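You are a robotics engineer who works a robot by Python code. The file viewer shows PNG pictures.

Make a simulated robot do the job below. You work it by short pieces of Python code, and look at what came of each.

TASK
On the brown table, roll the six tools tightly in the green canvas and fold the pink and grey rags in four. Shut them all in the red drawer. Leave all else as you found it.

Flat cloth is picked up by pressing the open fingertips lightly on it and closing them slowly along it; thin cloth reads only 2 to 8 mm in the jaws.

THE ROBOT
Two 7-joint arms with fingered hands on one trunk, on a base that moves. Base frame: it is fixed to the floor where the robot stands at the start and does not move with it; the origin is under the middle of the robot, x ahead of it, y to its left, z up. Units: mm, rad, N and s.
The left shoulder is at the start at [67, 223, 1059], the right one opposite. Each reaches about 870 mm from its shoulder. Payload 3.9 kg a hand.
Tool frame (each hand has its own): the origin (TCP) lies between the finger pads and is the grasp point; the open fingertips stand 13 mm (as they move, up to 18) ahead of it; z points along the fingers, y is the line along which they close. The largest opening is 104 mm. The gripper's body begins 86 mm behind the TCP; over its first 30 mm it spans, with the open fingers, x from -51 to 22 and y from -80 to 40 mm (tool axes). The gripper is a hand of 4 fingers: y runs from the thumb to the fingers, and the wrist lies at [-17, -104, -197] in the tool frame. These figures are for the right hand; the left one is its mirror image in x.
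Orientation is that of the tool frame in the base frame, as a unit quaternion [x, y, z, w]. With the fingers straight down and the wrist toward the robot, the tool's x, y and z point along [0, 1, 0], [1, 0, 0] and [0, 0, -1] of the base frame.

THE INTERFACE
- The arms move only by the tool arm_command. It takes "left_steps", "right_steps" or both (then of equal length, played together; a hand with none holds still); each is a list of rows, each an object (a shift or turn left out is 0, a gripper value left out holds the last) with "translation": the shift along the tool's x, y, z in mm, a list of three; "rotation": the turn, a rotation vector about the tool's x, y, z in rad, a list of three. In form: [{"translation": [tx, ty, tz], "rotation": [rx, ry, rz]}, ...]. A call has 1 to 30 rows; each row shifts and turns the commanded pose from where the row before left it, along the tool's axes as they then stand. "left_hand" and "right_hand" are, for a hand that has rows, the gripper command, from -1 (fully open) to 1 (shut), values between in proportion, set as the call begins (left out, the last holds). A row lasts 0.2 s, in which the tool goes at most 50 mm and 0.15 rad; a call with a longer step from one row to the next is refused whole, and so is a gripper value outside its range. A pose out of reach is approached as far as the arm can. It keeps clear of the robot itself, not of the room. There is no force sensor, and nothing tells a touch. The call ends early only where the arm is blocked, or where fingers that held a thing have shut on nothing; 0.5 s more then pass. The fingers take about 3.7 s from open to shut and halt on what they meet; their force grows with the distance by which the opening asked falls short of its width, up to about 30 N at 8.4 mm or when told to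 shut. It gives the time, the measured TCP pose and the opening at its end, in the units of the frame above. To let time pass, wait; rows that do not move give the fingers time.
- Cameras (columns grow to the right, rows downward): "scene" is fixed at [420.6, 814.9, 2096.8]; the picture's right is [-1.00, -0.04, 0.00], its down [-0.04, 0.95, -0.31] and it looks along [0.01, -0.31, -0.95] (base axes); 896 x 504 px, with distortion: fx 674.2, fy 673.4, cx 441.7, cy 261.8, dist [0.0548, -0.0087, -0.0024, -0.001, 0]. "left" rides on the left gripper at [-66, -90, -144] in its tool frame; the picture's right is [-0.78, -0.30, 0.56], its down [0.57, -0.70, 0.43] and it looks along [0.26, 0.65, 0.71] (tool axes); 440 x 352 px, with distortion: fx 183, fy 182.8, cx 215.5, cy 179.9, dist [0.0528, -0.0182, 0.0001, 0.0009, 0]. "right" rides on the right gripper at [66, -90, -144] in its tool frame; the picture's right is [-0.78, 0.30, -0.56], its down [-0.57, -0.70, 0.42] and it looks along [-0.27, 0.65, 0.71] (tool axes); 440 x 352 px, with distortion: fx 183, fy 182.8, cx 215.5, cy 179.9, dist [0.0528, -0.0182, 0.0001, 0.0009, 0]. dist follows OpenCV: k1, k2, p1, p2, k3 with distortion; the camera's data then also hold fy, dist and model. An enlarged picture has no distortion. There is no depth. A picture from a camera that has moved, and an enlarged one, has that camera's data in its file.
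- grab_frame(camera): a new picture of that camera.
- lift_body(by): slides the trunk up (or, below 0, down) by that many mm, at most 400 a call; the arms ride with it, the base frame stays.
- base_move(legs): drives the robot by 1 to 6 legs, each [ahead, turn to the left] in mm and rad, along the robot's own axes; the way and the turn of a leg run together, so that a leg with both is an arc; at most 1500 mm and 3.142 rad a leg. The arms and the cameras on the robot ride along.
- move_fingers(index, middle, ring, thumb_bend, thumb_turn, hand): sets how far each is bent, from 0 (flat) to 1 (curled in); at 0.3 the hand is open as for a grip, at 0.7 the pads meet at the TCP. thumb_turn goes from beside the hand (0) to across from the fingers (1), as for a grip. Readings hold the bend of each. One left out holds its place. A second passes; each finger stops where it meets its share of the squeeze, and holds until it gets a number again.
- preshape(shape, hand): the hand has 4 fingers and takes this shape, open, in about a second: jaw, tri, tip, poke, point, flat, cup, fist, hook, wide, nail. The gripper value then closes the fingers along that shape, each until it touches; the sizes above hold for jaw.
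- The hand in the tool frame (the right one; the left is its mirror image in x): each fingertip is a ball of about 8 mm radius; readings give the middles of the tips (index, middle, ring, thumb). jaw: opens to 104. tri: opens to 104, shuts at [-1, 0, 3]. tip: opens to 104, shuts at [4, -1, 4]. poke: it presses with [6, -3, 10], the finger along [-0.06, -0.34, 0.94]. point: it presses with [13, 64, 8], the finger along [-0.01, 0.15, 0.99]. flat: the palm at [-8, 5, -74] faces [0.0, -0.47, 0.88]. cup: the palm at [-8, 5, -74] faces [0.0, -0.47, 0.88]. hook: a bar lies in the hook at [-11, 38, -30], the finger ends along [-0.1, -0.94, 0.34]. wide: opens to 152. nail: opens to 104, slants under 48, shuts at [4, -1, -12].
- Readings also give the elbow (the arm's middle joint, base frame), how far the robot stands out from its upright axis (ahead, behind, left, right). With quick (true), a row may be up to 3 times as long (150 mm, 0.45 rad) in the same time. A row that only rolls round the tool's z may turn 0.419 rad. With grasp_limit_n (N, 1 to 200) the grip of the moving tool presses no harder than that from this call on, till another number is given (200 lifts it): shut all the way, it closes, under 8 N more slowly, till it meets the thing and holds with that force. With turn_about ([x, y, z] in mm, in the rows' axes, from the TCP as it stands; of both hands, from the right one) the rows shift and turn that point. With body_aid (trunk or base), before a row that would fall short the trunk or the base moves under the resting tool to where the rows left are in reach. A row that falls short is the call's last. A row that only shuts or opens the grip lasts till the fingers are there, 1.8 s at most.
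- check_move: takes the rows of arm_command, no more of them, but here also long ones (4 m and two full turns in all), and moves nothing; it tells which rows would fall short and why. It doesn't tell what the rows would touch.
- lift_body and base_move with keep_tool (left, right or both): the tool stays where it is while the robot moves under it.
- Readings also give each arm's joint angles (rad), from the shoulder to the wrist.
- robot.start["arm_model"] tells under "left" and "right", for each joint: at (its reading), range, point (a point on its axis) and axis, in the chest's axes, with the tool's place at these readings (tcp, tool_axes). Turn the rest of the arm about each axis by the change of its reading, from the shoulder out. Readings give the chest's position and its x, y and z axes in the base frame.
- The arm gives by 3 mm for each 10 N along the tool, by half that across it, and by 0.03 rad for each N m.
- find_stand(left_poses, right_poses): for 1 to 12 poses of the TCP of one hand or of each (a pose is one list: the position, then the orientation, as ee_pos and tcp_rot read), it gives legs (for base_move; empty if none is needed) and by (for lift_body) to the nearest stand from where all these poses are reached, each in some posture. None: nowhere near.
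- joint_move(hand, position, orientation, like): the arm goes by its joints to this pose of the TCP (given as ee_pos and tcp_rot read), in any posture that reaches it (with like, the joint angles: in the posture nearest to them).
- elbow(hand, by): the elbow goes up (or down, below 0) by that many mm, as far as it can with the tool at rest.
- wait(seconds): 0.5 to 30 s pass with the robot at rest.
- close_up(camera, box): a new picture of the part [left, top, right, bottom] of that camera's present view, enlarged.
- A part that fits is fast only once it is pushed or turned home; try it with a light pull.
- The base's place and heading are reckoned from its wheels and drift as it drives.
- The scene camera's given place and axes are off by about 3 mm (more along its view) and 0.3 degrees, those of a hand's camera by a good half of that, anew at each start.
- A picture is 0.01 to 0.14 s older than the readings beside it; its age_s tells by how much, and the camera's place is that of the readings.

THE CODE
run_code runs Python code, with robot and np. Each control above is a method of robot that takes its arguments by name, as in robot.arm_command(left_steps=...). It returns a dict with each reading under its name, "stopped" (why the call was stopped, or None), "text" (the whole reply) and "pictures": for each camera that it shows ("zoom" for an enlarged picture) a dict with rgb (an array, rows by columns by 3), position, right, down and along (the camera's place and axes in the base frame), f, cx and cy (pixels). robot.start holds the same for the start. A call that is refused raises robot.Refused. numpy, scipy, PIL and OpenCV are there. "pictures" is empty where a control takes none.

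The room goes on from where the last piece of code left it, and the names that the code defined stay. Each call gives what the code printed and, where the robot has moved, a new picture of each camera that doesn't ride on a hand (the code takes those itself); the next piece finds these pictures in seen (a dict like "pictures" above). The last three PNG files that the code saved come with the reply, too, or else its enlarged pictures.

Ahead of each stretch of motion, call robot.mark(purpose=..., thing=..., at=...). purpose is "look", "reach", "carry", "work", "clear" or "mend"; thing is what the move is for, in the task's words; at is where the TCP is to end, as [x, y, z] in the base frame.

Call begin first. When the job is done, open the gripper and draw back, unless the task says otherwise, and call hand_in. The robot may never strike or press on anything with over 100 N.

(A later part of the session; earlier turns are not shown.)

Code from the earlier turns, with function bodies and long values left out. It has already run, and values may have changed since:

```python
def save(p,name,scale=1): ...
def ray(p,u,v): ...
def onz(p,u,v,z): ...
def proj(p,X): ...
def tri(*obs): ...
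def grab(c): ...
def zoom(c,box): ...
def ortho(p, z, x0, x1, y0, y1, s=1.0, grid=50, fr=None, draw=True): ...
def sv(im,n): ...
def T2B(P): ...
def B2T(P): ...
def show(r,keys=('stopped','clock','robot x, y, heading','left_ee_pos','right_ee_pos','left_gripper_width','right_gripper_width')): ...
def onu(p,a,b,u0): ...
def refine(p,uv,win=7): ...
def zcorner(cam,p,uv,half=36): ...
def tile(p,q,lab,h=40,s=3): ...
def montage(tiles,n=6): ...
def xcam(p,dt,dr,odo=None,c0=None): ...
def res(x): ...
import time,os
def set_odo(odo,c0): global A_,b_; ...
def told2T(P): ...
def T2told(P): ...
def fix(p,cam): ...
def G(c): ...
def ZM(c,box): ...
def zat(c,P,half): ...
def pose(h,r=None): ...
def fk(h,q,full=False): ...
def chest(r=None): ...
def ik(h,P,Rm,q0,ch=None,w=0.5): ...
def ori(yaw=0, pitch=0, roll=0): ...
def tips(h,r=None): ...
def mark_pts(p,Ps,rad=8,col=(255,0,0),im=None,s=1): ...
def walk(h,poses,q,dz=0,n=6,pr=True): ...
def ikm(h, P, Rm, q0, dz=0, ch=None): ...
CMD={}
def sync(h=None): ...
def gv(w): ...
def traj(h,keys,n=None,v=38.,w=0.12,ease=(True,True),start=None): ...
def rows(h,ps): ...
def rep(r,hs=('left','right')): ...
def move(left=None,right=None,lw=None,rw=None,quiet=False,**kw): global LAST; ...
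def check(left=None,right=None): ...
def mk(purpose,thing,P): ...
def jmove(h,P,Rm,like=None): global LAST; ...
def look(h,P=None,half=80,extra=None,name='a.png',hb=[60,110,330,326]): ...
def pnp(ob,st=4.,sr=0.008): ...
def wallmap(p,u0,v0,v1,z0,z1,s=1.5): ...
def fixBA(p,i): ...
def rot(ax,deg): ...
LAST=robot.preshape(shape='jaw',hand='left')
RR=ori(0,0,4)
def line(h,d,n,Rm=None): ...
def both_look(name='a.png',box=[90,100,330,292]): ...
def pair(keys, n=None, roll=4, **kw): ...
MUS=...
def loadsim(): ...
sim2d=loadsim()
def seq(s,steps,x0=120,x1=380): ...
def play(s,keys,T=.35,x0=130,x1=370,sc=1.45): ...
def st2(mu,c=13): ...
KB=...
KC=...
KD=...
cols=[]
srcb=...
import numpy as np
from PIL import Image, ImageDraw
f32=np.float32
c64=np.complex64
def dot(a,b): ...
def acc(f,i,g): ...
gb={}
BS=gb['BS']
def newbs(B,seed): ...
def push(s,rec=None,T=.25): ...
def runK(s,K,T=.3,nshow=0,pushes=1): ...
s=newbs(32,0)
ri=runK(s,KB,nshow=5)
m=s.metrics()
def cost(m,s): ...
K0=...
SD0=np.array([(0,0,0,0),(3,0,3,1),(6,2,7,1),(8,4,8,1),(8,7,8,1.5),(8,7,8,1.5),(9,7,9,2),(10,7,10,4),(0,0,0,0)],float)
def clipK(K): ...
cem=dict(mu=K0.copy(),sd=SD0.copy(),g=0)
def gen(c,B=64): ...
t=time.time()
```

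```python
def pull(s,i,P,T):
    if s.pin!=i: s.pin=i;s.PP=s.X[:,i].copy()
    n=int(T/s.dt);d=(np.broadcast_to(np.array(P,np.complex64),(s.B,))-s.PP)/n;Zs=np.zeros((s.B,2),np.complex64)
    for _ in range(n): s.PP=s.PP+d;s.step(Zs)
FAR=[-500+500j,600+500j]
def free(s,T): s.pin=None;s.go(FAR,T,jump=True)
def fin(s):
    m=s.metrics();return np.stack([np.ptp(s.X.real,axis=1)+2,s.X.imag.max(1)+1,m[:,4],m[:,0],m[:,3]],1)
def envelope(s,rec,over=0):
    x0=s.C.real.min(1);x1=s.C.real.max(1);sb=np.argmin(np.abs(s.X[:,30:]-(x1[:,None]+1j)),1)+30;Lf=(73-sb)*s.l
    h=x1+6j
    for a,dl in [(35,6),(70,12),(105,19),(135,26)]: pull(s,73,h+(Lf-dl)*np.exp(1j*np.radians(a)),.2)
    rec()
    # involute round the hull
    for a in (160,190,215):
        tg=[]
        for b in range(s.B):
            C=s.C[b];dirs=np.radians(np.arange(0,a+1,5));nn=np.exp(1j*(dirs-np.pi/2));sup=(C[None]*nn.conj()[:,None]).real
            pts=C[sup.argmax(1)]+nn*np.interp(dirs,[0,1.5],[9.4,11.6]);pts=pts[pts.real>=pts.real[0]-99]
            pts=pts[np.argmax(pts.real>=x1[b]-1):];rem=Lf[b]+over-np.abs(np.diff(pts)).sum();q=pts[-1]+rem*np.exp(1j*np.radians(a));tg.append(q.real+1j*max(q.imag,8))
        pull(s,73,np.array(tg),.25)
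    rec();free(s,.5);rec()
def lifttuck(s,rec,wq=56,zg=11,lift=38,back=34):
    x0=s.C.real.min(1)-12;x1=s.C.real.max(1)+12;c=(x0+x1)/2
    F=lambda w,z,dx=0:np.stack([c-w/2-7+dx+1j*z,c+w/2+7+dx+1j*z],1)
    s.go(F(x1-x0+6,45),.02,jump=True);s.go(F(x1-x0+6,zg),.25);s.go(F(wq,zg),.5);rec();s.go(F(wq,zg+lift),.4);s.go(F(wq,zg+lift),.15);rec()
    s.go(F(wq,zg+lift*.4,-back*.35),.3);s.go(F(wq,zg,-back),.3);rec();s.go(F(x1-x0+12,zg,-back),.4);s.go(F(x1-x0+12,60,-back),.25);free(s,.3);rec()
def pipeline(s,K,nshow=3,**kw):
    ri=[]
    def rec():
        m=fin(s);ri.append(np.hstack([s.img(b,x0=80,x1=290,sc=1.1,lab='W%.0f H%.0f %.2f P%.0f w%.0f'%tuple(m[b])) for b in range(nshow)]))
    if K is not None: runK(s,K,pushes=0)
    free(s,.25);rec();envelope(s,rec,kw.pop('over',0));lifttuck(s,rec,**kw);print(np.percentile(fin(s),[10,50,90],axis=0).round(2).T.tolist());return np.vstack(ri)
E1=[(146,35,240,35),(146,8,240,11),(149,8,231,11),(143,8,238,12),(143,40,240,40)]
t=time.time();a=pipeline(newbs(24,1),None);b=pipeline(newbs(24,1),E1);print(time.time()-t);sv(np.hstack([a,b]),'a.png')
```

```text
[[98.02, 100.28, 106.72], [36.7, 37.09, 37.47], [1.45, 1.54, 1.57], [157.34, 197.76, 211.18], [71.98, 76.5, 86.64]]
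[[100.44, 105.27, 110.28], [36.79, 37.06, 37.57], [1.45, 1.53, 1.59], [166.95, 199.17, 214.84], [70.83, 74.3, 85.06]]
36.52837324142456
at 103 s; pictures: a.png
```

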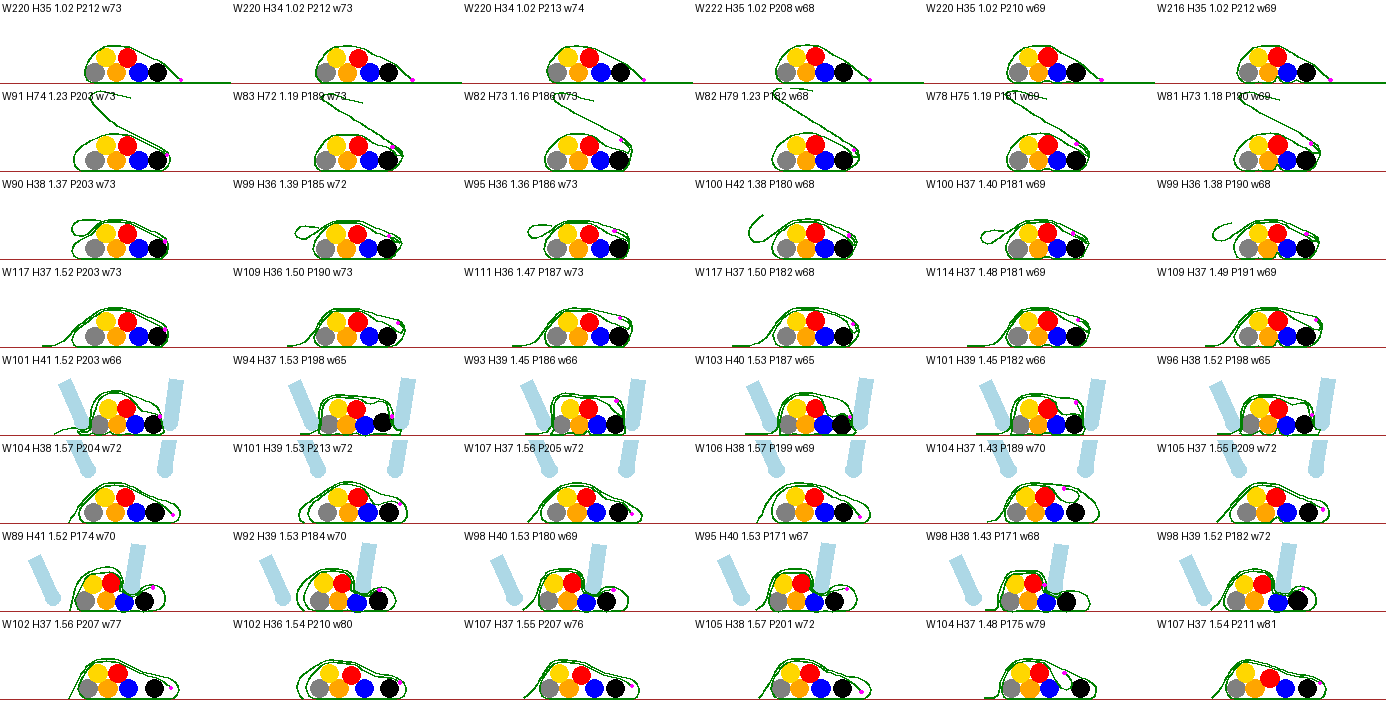

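```python
def newbs321(B,seed,x0=166.5,sp=19.):
    S=sim2d;dz=np.sqrt(16.7**2-(sp/2)**2);C=[(x0,10.3),(x0+sp,10.3),(x0+2*sp,10.3),(x0+sp,10.3+2*dz),(x0+sp/2,10.3+dz),(x0+1.5*sp,10.3+dz)]
    back=S.arc(C[3],9.5,90,145)+S.arc(C[0],9.4,145,270);Lb=np.linalg.norm(np.diff(back,axis=0),axis=1).sum();rem=x0-37-Lb
    P=[(back[0][0]+rem,back[0][1])]+back+[(500,1)]
    s=BS(S.resample(P),C,np.random.default_rng(seed),B);free(s,.5);return s
def lifttuck(s,rec,sq=12,zg=8.3,lift=45,back=40):
    x0=s.C.real.min(1)-12;x1=s.C.real.max(1)+12;c=(x0+x1)/2;wq=np.minimum(x1-x0-sq,70-sq) if sq<20 else 70-sq+0*c
    F=lambda w,z,dx=0:np.stack([c-w/2-7+dx+1j*z,c+w/2+7+dx+1j*z],1)
    s.go(F(x1-x0+12,55),.02,jump=True);s.go(F(x1-x0+12,zg+1),.25);s.go(F(wq,zg),.5);rec();s.go(F(wq,zg+lift),.4);s.go(F(wq,zg+lift),.15);rec()
    s.go(F(wq,zg+lift*.35,-back*.4),.3);s.go(F(wq,zg+2,-back),.3);rec();s.go(F(x1-x0+12,zg+2,-back),.4);s.go(F(x1-x0+12,60,-back),.25);free(s,.3);rec()
t=time.time();a=pipeline(newbs(24,1),None,sq=34);b=pipeline(newbs321(24,1),None,sq=24);print(time.time()-t);sv(np.hstack([a,b]),'a.png')
```

```text
[[71.14, 85.33, 102.91], [36.78, 40.04, 52.69], [1.39, 1.58, 1.7], [179.48, 194.73, 212.53], [60.79, 70.59, 82.84]]
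[[71.53, 93.52, 103.54], [37.47, 50.95, 53.43], [1.57, 1.63, 1.66], [171.02, 187.23, 202.25], [50.6, 53.65, 68.52]]
37.08670163154602
at 103 s; pictures: a.png
```

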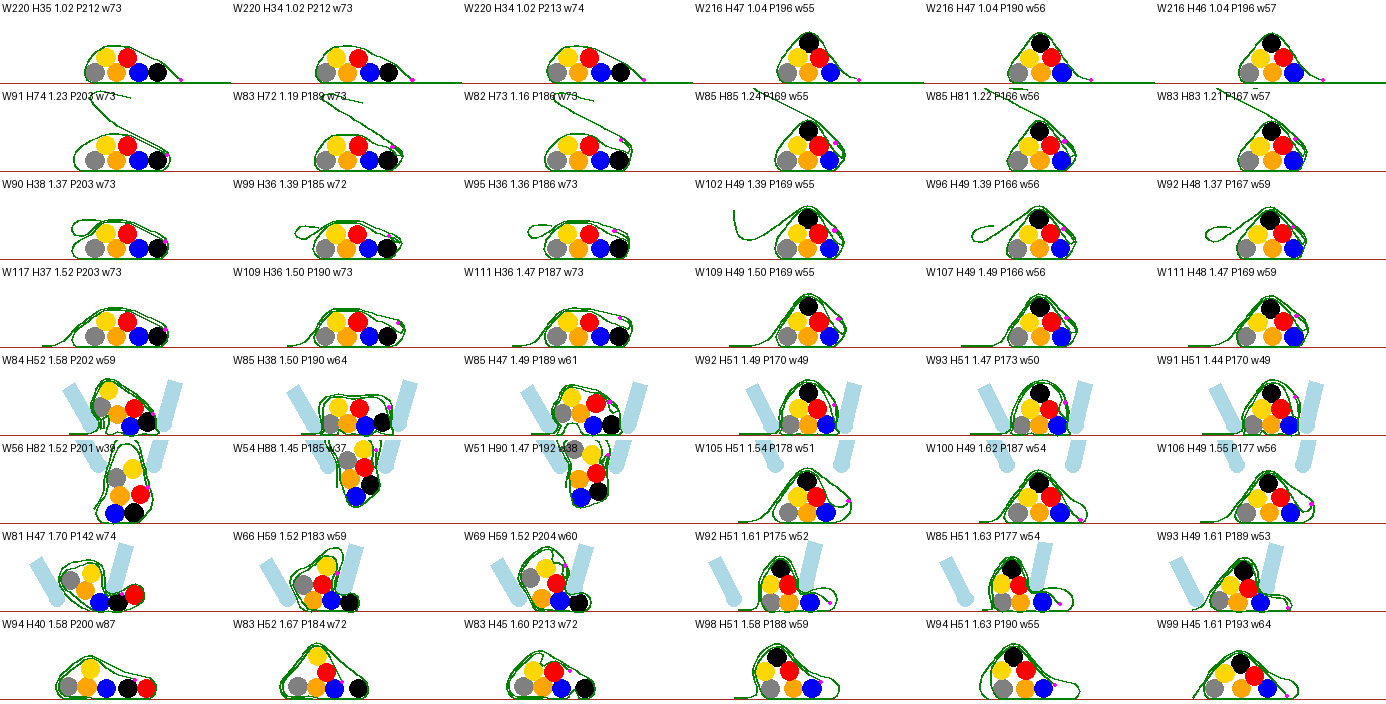

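```python
def cost2(s):
    w=np.ptp(s.C.real,axis=1)+16.3;x0=s.C.real.min(1);i=np.argmin(np.abs(s.X[:,15:]-(x0[:,None]+1j)),1)+15
    return w,i*s.l
K2=np.array([(148,35,240,35),(148,8,240,10),(150,8,233,12),(150,9,228,24),(150,12,218,36),(152,14,206,42),(143,14,212,50),(143,60,215,80)],float)
SD2=np.array([(0,0,0,0),(2,0,3,1),(3,2,4,3),(4,4,5,6),(5,6,6,7),(6,7,8,7),(4,5,8,6),(0,0,0,0)],float)
c2=dict(mu=K2.copy(),sd=SD2.copy(),g=0)
def gen2(c,B=80):
    rng=np.random.default_rng(c['g']+300);K=c['mu']+c['sd']*rng.standard_normal((B,)+c['mu'].shape)
    K[...,1]=np.maximum(K[...,1],8);K[...,3]=np.maximum(K[...,3],7);K[:,0,0]=K[:,1,0];K[:,0,2]=K[:,1,2];K[:,-1,0]=K[:,-2,0]-3;K[:,-1,2]=K[:,-2,2]+5
    s=newbs(B,c['g']);runK(s,K,T=.25,pushes=0);free(s,.3);w,fl=cost2(s);J=w+.4*fl+np.maximum(0,s.mx-25);o=np.argsort(J)[:16]
    c['mu']=.3*c['mu']+.7*K[o].mean(0);c['sd']=np.maximum(.7*c['sd']+.3*K[o].std(0)*(SD2>0),SD2*.25);c['g']+=1
    print(c['g'],'w',np.median(w).round(),'frac',(w<59).mean(),'flap',np.median(fl).round(),w[o].mean().round(),fl[o].mean().round())
t=time.time()
for _ in range(14): gen2(c2)
print(time.time()-t);print(c2['mu'].round(1))
s=newbs(5,77);ri=runK(s,c2['mu'],T=.25,nshow=5,pushes=0);sv(np.vstack(ri),'a.png')
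```

```text
1 w 70.0 frac 0.0 flap 124.0 68.0 123.0
2 w 69.0 frac 0.0 flap 124.0 67.0 122.0
3 w 69.0 frac 0.0 flap 124.0 67.0 123.0
4 w 69.0 frac 0.0125 flap 124.0 66.0 123.0
5 w 69.0 frac 0.0 flap 124.0 67.0 124.0
6 w 68.0 frac 0.0 flap 124.0 67.0 123.0
7 w 68.0 frac 0.0 flap 124.0 67.0 122.0
8 w 68.0 frac 0.0 flap 124.0 67.0 123.0
9 w 67.0 frac 0.0 flap 124.0 67.0 120.0
10 w 67.0 frac 0.0 flap 124.0 67.0 121.0
11 w 67.0 frac 0.0 flap 124.0 67.0 120.0
12 w 67.0 frac 0.0 flap 122.0 66.0 120.0
13 w 67.0 frac 0.0 flap 120.0 66.0 120.0
14 w 67.0 frac 0.0 flap 120.0 66.0 120.0
146.35487484931946
[[146.3  35.  245.9  35. ]
 [146.3   8.  245.9  11.5]
 [142.9   9.2 224.2  12. ]
 [142.8  11.8 236.4  20.7]
 [142.3  16.2 219.2  37.2]
 [145.3  15.  205.   51.5]
 [145.5  14.8 216.4  51.2]
 [142.5  60.  221.4  80. ]]
at 103 s; pictures: a.png
```

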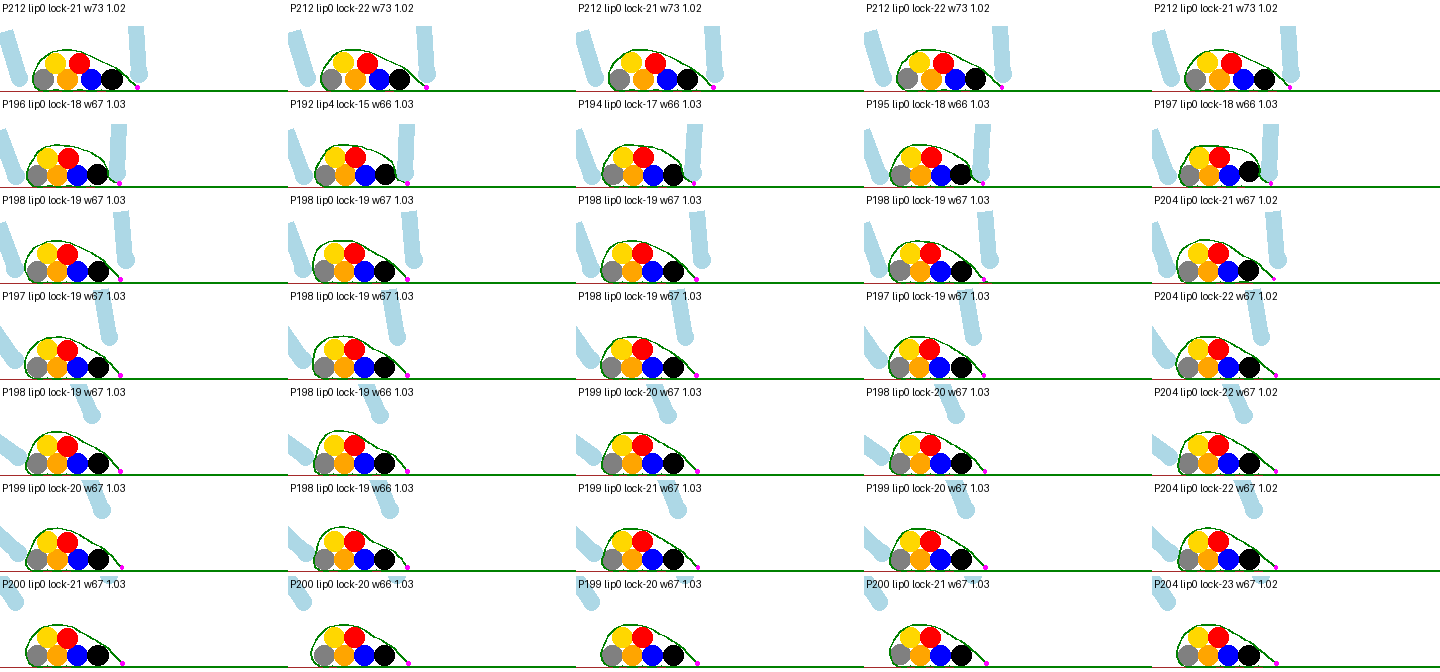

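```python
out=[]
for x0 in (152,145,138):
    s=newbs321(16,2,x0=x0,sp=17.2);ri=[]
    def rec():
        m=fin(s);ri.append(np.hstack([s.img(b,x0=60,x1=260,sc=1.15,lab='W%.0f H%.0f %.2f P%.0f w%.0f'%tuple(m[b])) for b in range(6)]))
    rec();envelope(s,rec);out+= [ri[0],ri[1],ri[3]];print(x0,np.percentile(fin(s),[10,50,90],axis=0).round(2).T.tolist())
sv(np.vstack(out),'a.png')
```

```text
152 [[123.86, 124.89, 126.27], [49.97, 50.53, 50.78], [1.58, 1.58, 1.59], [164.3, 164.64, 165.95], [51.26, 51.96, 52.92]]
145 [[100.04, 130.79, 132.82], [50.12, 50.4, 50.75], [1.55, 1.56, 1.58], [161.62, 162.29, 163.44], [51.58, 52.24, 52.91]]
138 [[103.46, 138.14, 139.64], [50.2, 50.8, 50.92], [1.5, 1.52, 1.55], [159.9, 160.74, 162.62], [50.92, 51.2, 52.44]]
at 103 s; pictures: a.png
```

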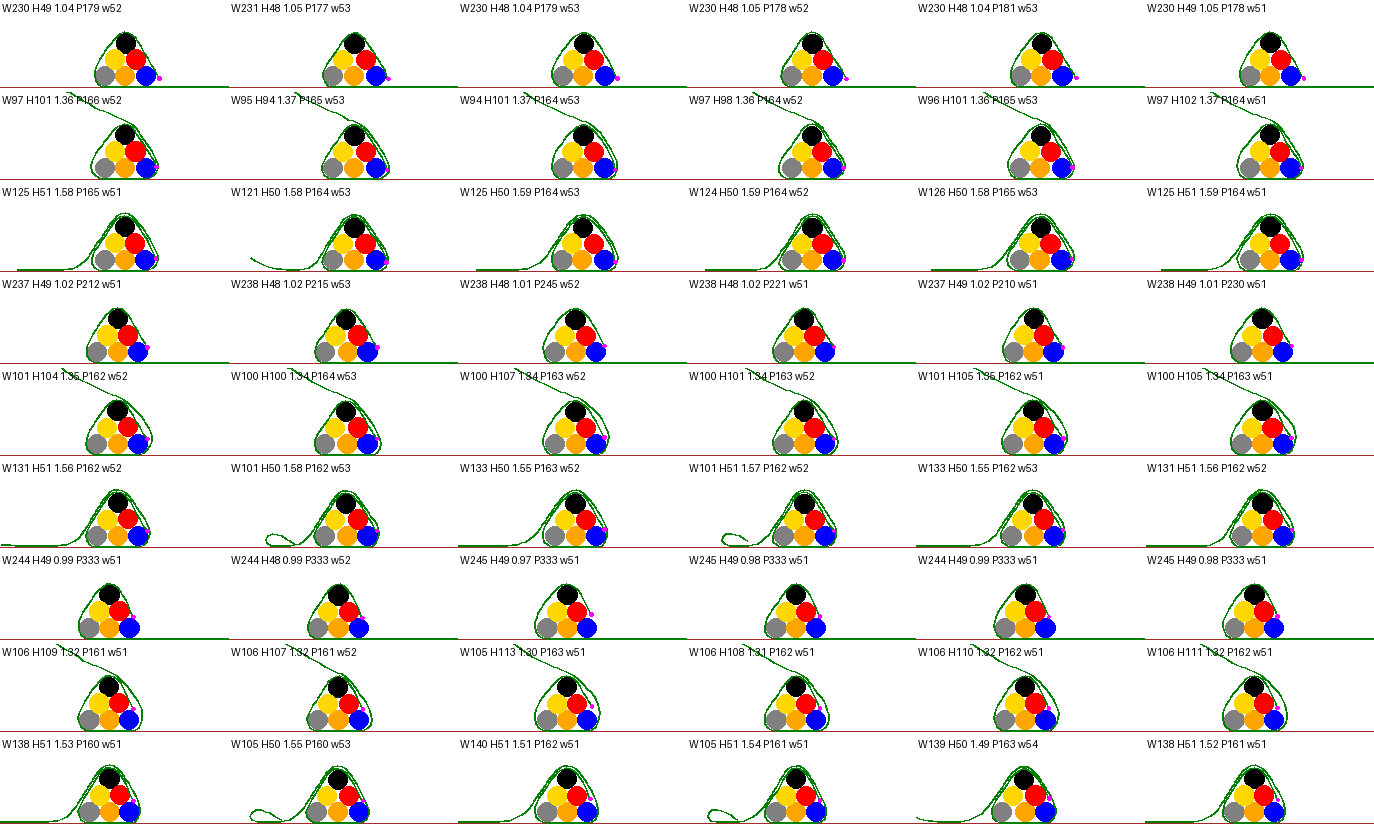

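```python
mk('mend','green canvas',[224,376,831])
R42=rot('y',42)@RR
pr=traj('right',[((252,360,862),rot('y',34)@RR),((250,376,838),R42),((243,376,831),R42),((225,376,831),R42)],v=24,w=.1)
check(right=pr)
r=move(right=pr,rw=36)
zs,zh=look('right',[240,376,815],hb=[90,110,330,302]);zl=zat('left',[240,400,815],60);save(zl,'b.png',2)
```

```text
every row is in reach
right fingertips at the last pose, as now bent (base frame): [[463.0, 538.0, 807.0], [470.0, 518.0, 806.0], [478.0, 499.0, 807.0], [420.0, 512.0, 852.0]]
t 105.2 stopped None
  right [224.3 375.2 831.3] err [-0.7 -0.8  0.3] [ 0.1 -0.1  0.1] w 35.6 q [ 0.92  0.23 -0.8   1.12  0.91 -1.64  0.84] 
    tips [[241.5, 384.7, 811.0], [240.1, 364.6, 810.2], [242.6, 342.8, 812.5], [202.1, 375.0, 847.2]]
at 105 s; pictures: scene, a.png, b.png
```

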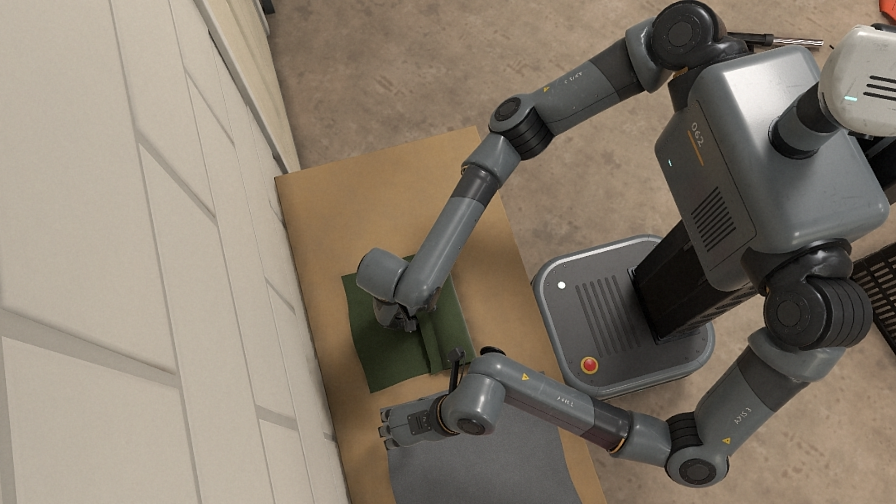

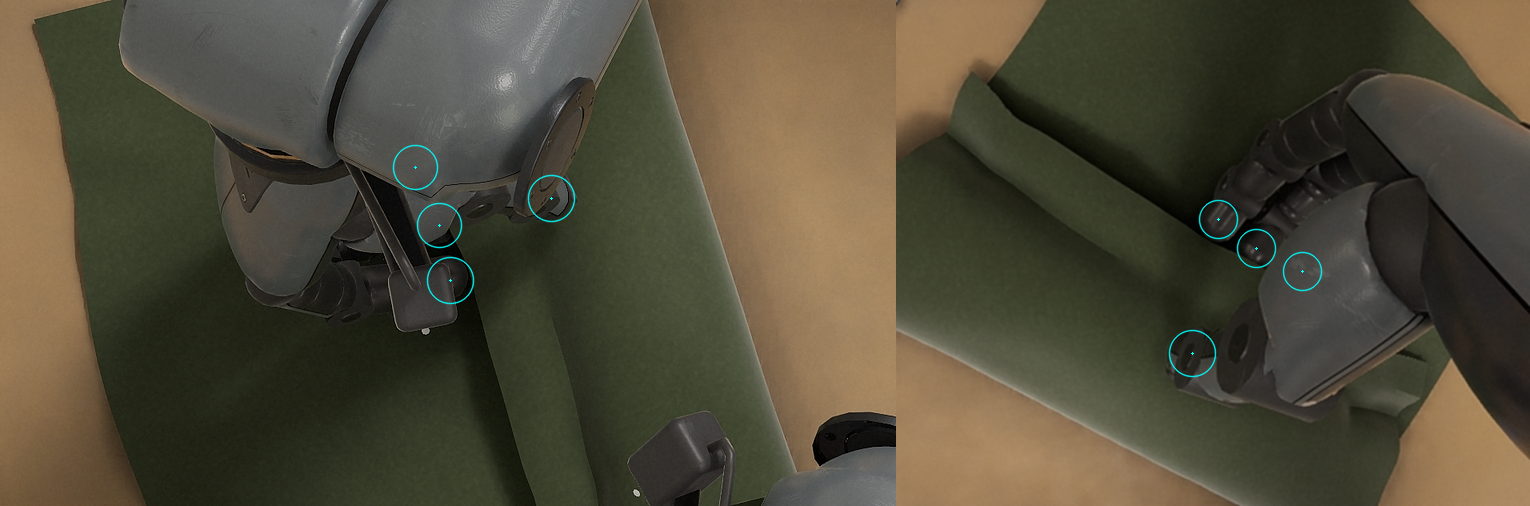

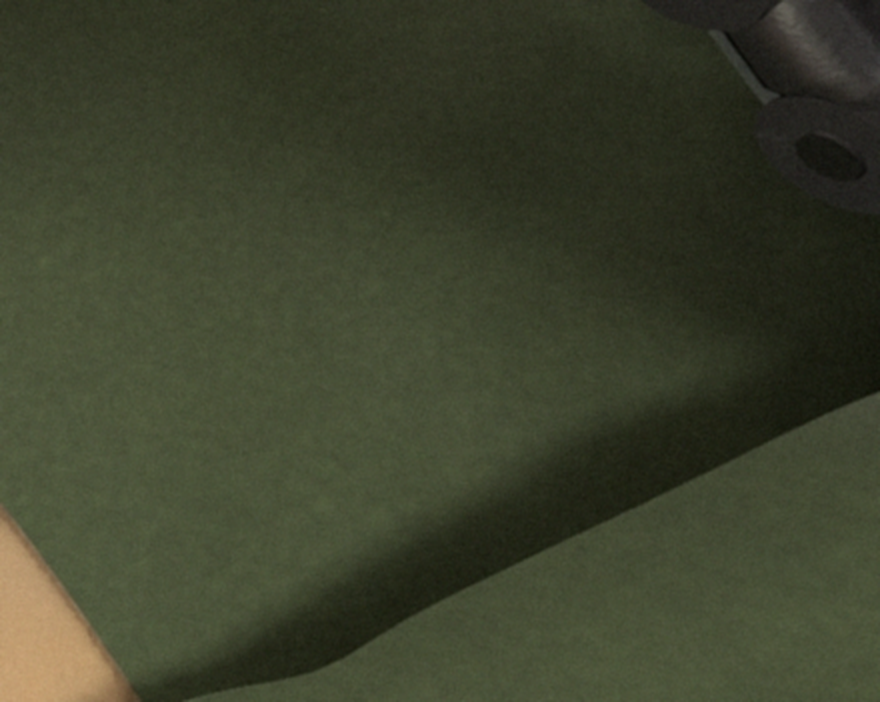

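```python
pr=traj('right',[((230.5,376,841),R42),((228,376,846),R42)],n=7,ease=(False,True))
r=move(right=pr,rw=0,grasp_limit_n=10);print(LAST['right_fingertips'])
zs,zh=look('right',[230,376,830],hb=[90,110,330,302]);save(G('left'),'b.png',2)
```

```text
t 107.0 stopped None
  right [227.7 375.5 845.7] err [-0.3 -0.5 -0.3] [ 0.1 -0.   0.3] w 0.0 q [ 0.94  0.23 -0.79  1.12  0.92 -1.66  0.84] 
    tips [[228.6, 382.6, 840.2], [224.5, 364.1, 839.8], [227.4, 345.5, 841.4], [219.4, 376.4, 846.9]]
[[6.9, 4.4, 4.0], [-11.8, 1.5, 5.8], [-30.1, 2.5, 1.4], [0.7, -7.0, 4.7]]
at 108 s; pictures: scene, a.png, b.png
```

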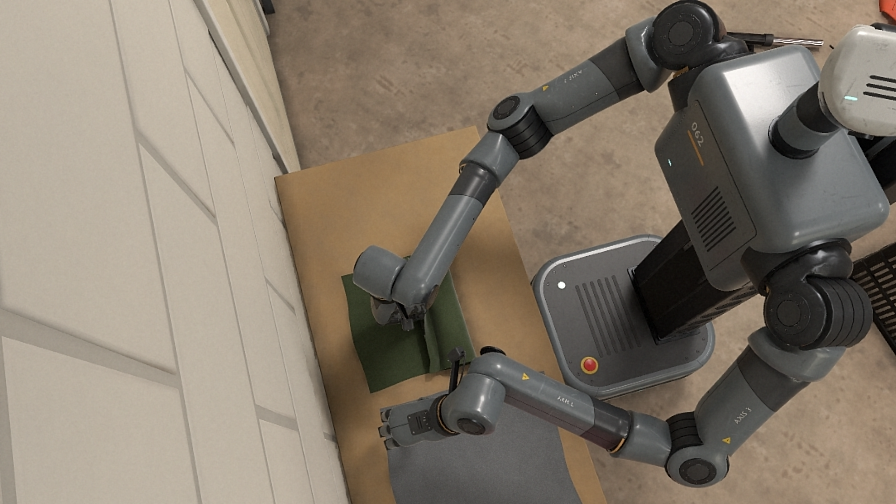

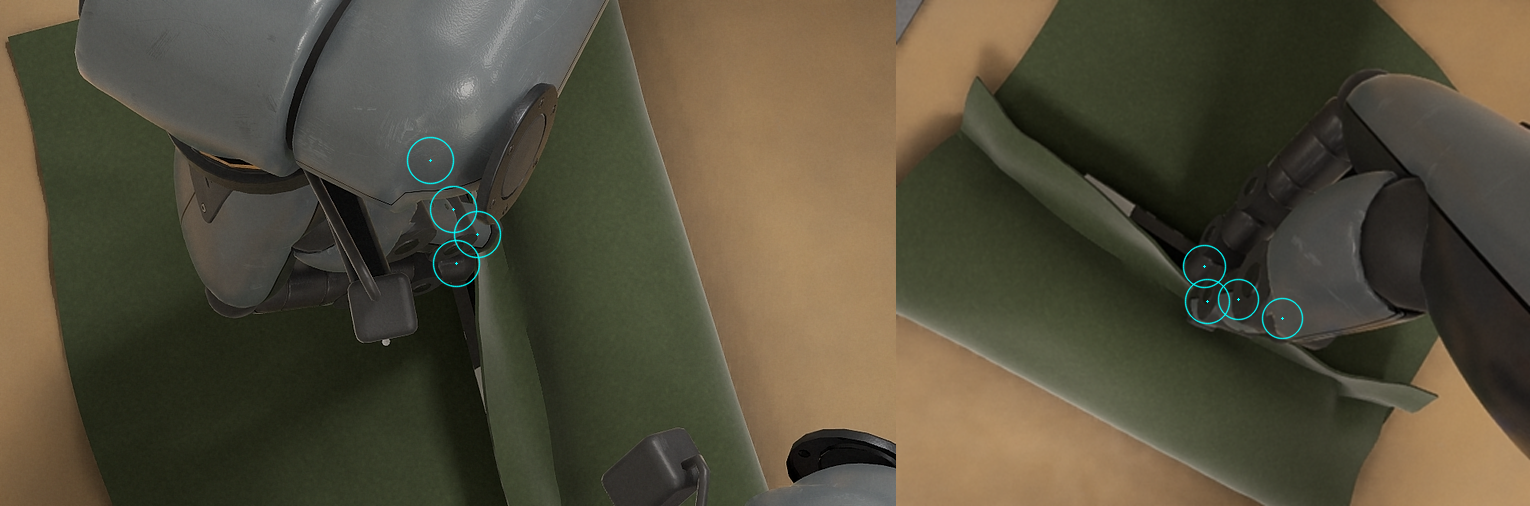

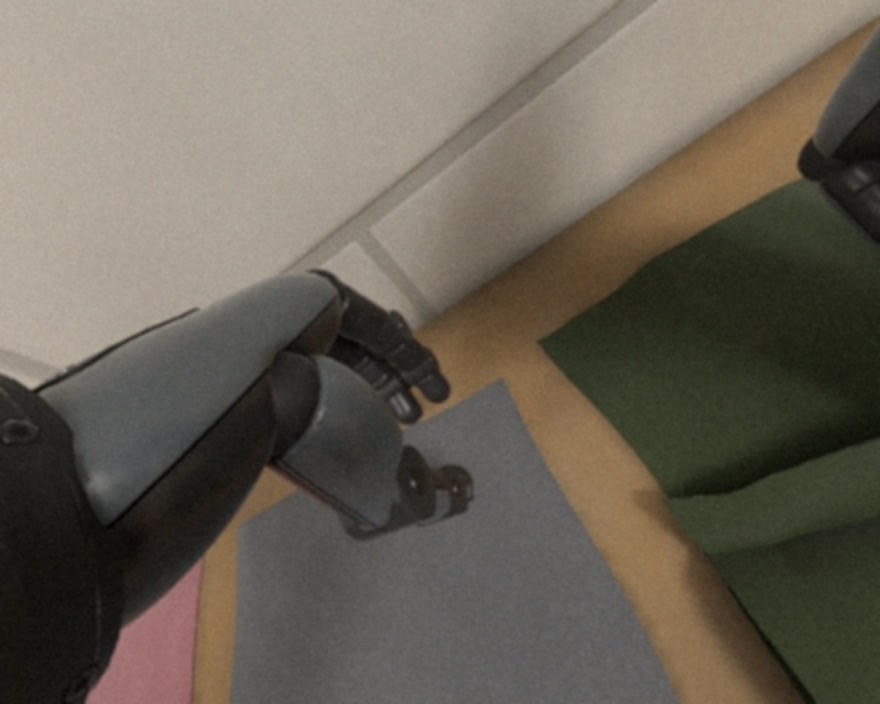

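```python
mk('mend','green canvas',[52,376,820])
RA=ori(-60,0,-4)
pr=traj('right',[((205,376,888),rot('y',32)@RR),((158,376,908),rot('y',20)@RR),((98,376,892),rot('y',6)@RR),((62,376,850),rot('y',-6)@RR),((52,376,822),rot('y',-12)@RR)],v=28,w=.1)
pl=[CMD['left']]*4+traj('left',[((318,470,855),ori(-45,0,-4)),((319,435,826),RA)],n=len(pr)-2)
check(pl,pr)
r=move(pl,pr)
mk('clear','green canvas',[60,376,860])
r=move(right=[CMD['right']],rw=14)
zs=zat('scene',[170,376,812],125);sv(ortho(zs,812,0,300,230,520,3.5,grid=20),'b.png');save(G('right'),'a.png',2)
```

```text
every row is in reach
left fingertips at the last pose, as now bent (base frame): [[528.0, 587.0, 822.0], [541.0, 602.0, 821.0], [555.0, 618.0, 823.0], [496.0, 625.0, 823.0]]
right fingertips at the last pose, as now bent (base frame): [[283.0, 470.0, 819.0], [289.0, 453.0, 816.0], [293.0, 436.0, 819.0], [279.0, 460.0, 817.0]]
t 110.8 stopped None
  left [319.9 434.8 825. ] err [ 0.9 -0.2 -1. ] [ 0.3  0.2 -0. ] w 33.7 q [ 0.82  0.44 -0.71  1.18  1.18 -1.04 -0.48] 
    tips [[323.3, 409.4, 820.9], [341.1, 419.3, 820.1], [360.2, 428.7, 822.7], [307.9, 456.3, 822.1]]
  right [ 51.7 374.8 821.8] err [-0.3 -1.2 -0.2] [-0.1  0.1 -0. ] w 0.0 q [ 0.31  0.67 -1.35  2.16 -0.42 -1.41  1.55] 
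    tips [[54.7, 382.3, 818.5], [55.1, 363.5, 817.6], [56.1, 345.1, 819.0], [44.3, 373.9, 816.9]]
t 111.9 stopped None
  right [ 52.  374.8 821.8] err [-0.  -1.2 -0.2] [-0.1  0.1 -0. ] w 14.2 q [ 0.31  0.67 -1.35  2.16 -0.42 -1.41  1.55] 
    tips [[68.8, 383.0, 821.7], [66.5, 364.4, 820.1], [66.7, 344.9, 822.4], [36.5, 374.9, 815.8]]
at 112 s; pictures: scene, b.png, a.png
```

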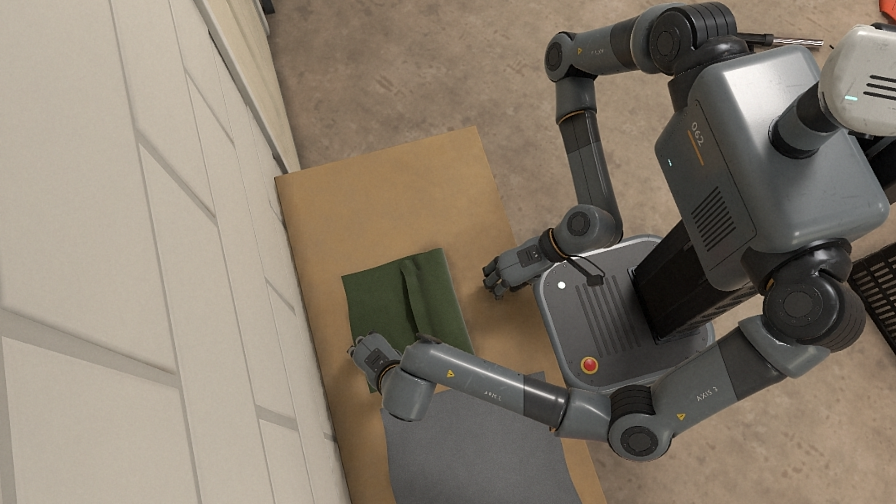

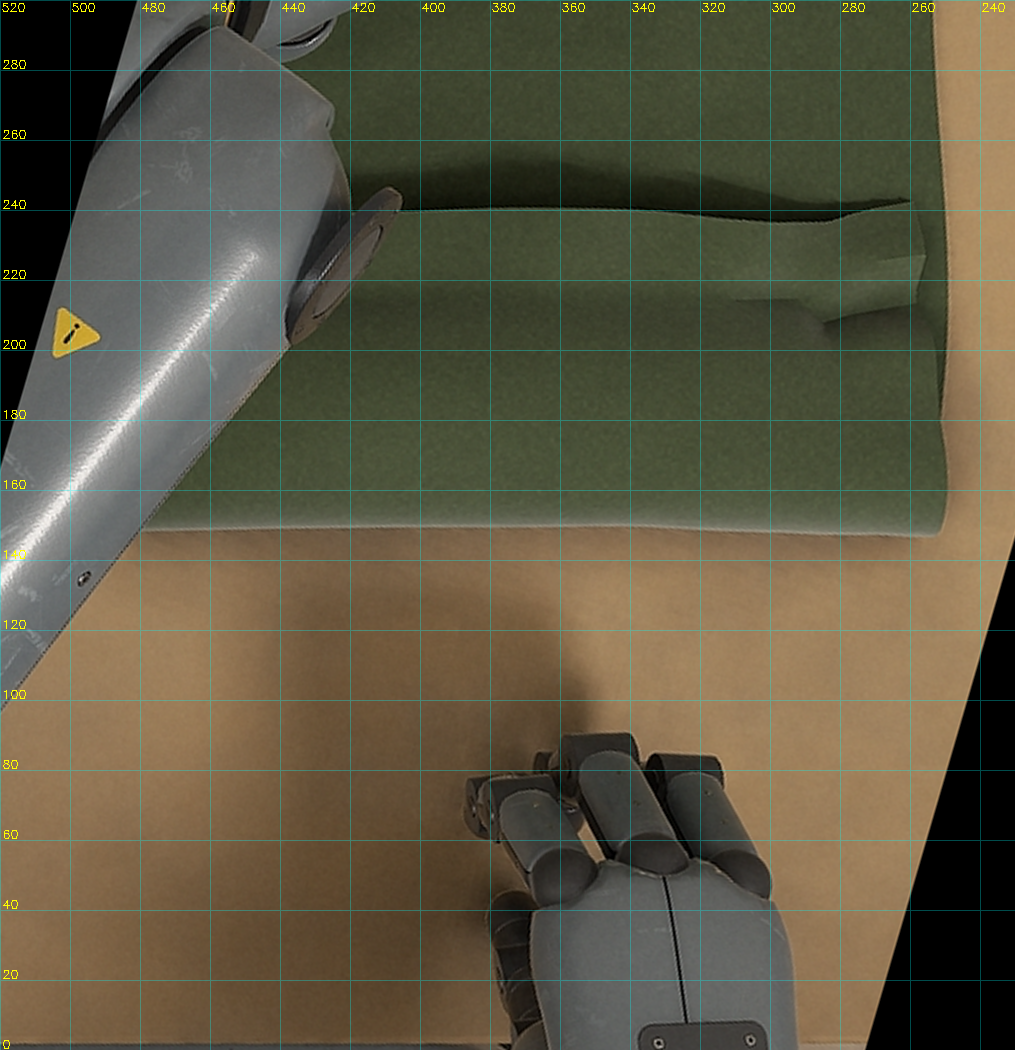

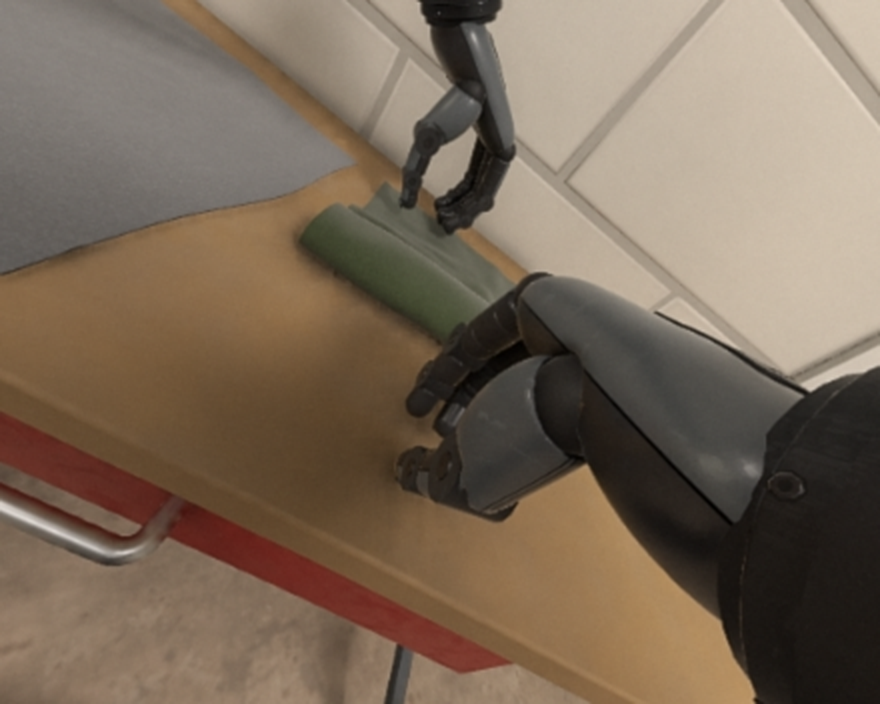

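```python
zl=ZM('left',[230,100,440,268]);save(zl,'a.png',2.2);print(zl['position'])
sv(np.vstack([ortho(zl,z,205,275,250,500,4,grid=10) for z in (812,820,828)]+[ortho(zs,820,205,275,250,500,4,grid=10)]),'b.png')
```

```text
[227.523 484.56  973.6  ]
at 112 s; pictures: a.png, b.png
```

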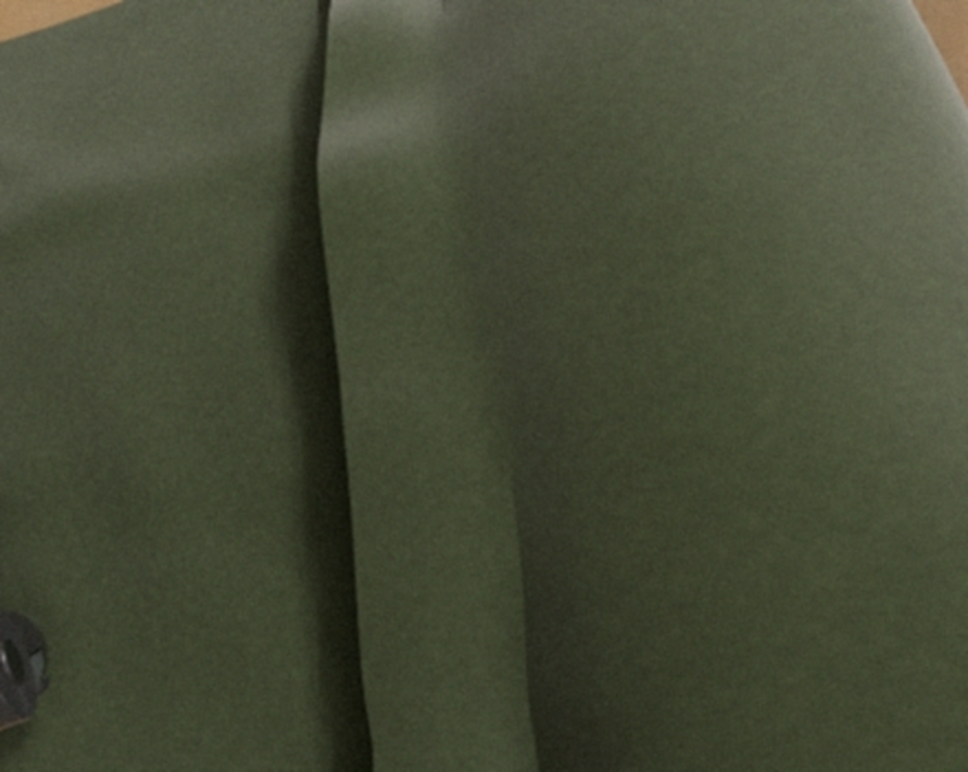

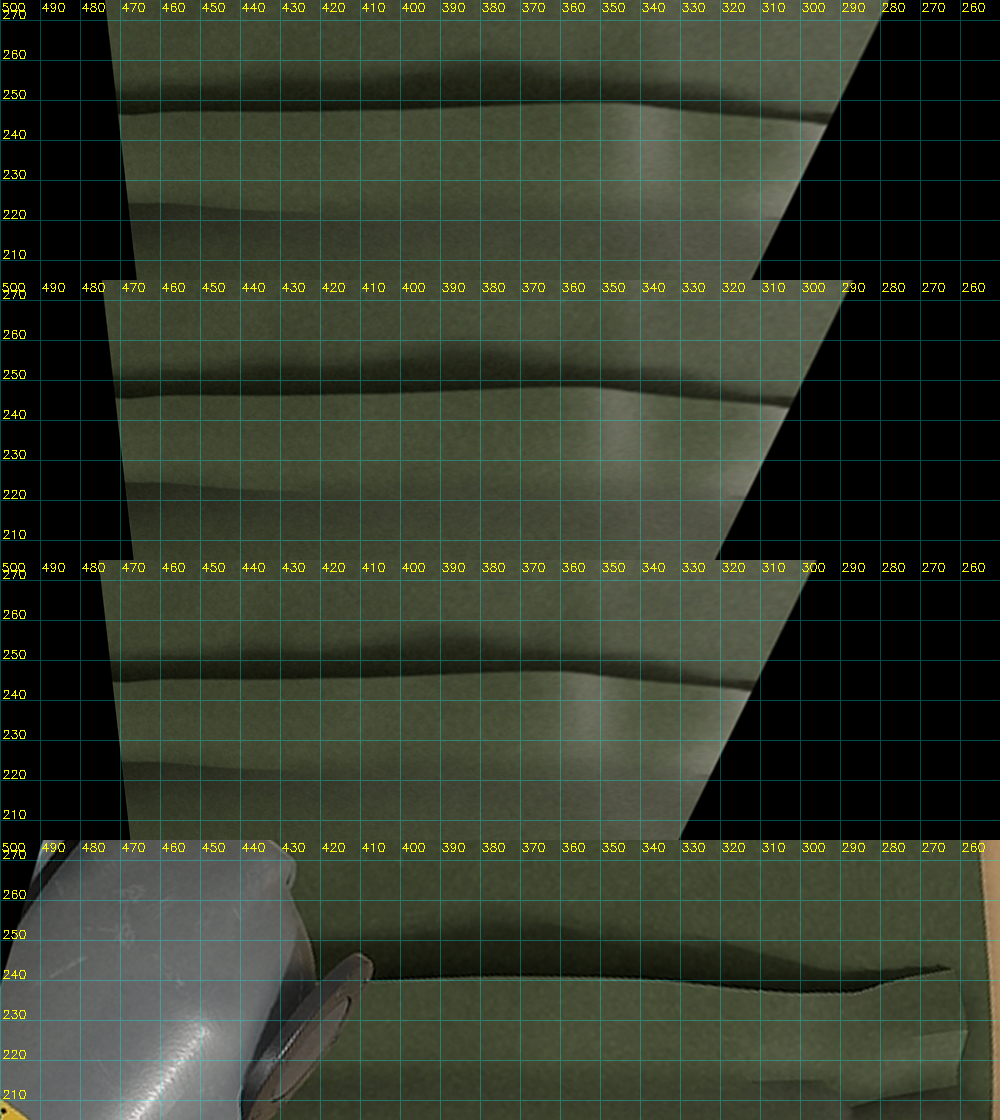

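```python
import inspect, time
ps=G('scene'); save(ps,'s.png',1.5)
zs=zat('scene',[220,375,815],110); 
sv(ortho(zs,815,40,420,200,560,2.6,grid=20),'o.png')
b,a=both_look('h.png',[40,60,400,348])
print(tips('left'),tips('right'))
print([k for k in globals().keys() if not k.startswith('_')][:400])
```

```text
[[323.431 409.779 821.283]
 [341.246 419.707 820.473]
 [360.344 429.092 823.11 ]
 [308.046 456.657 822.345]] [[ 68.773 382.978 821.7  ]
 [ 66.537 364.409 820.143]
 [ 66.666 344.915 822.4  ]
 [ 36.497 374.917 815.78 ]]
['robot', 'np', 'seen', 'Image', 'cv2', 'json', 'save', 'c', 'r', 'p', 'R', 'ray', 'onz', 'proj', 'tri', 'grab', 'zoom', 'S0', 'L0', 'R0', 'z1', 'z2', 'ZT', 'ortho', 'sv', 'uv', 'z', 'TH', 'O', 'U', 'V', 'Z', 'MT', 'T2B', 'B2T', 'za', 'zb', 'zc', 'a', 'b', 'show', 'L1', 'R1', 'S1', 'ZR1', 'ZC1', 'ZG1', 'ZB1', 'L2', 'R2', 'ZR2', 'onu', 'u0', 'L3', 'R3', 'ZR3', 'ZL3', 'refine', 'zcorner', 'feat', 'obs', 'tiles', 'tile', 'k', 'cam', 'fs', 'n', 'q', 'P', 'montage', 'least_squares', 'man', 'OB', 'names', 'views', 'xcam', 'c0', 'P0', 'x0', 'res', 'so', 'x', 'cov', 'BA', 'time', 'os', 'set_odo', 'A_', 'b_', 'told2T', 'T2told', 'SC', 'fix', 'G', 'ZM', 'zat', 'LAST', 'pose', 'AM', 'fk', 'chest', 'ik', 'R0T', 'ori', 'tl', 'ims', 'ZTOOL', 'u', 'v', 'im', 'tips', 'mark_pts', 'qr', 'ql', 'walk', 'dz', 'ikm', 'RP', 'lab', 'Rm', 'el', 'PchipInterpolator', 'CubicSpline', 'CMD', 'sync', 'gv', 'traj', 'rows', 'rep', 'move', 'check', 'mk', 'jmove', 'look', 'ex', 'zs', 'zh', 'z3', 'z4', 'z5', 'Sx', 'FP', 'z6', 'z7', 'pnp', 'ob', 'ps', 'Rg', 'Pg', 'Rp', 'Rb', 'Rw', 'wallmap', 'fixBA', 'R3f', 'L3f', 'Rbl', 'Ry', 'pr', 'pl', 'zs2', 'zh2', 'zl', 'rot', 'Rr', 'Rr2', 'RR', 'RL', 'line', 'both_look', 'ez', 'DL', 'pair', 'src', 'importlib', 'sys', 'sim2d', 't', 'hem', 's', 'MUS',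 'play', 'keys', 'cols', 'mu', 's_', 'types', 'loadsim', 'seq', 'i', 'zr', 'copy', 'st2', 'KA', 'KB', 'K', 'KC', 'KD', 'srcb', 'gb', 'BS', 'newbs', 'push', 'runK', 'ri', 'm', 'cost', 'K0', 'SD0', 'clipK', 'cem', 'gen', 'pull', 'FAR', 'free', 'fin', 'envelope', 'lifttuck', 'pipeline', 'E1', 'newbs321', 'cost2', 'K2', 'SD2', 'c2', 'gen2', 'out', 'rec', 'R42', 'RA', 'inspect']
at 112 s; pictures: s.png, o.png, h.png
```

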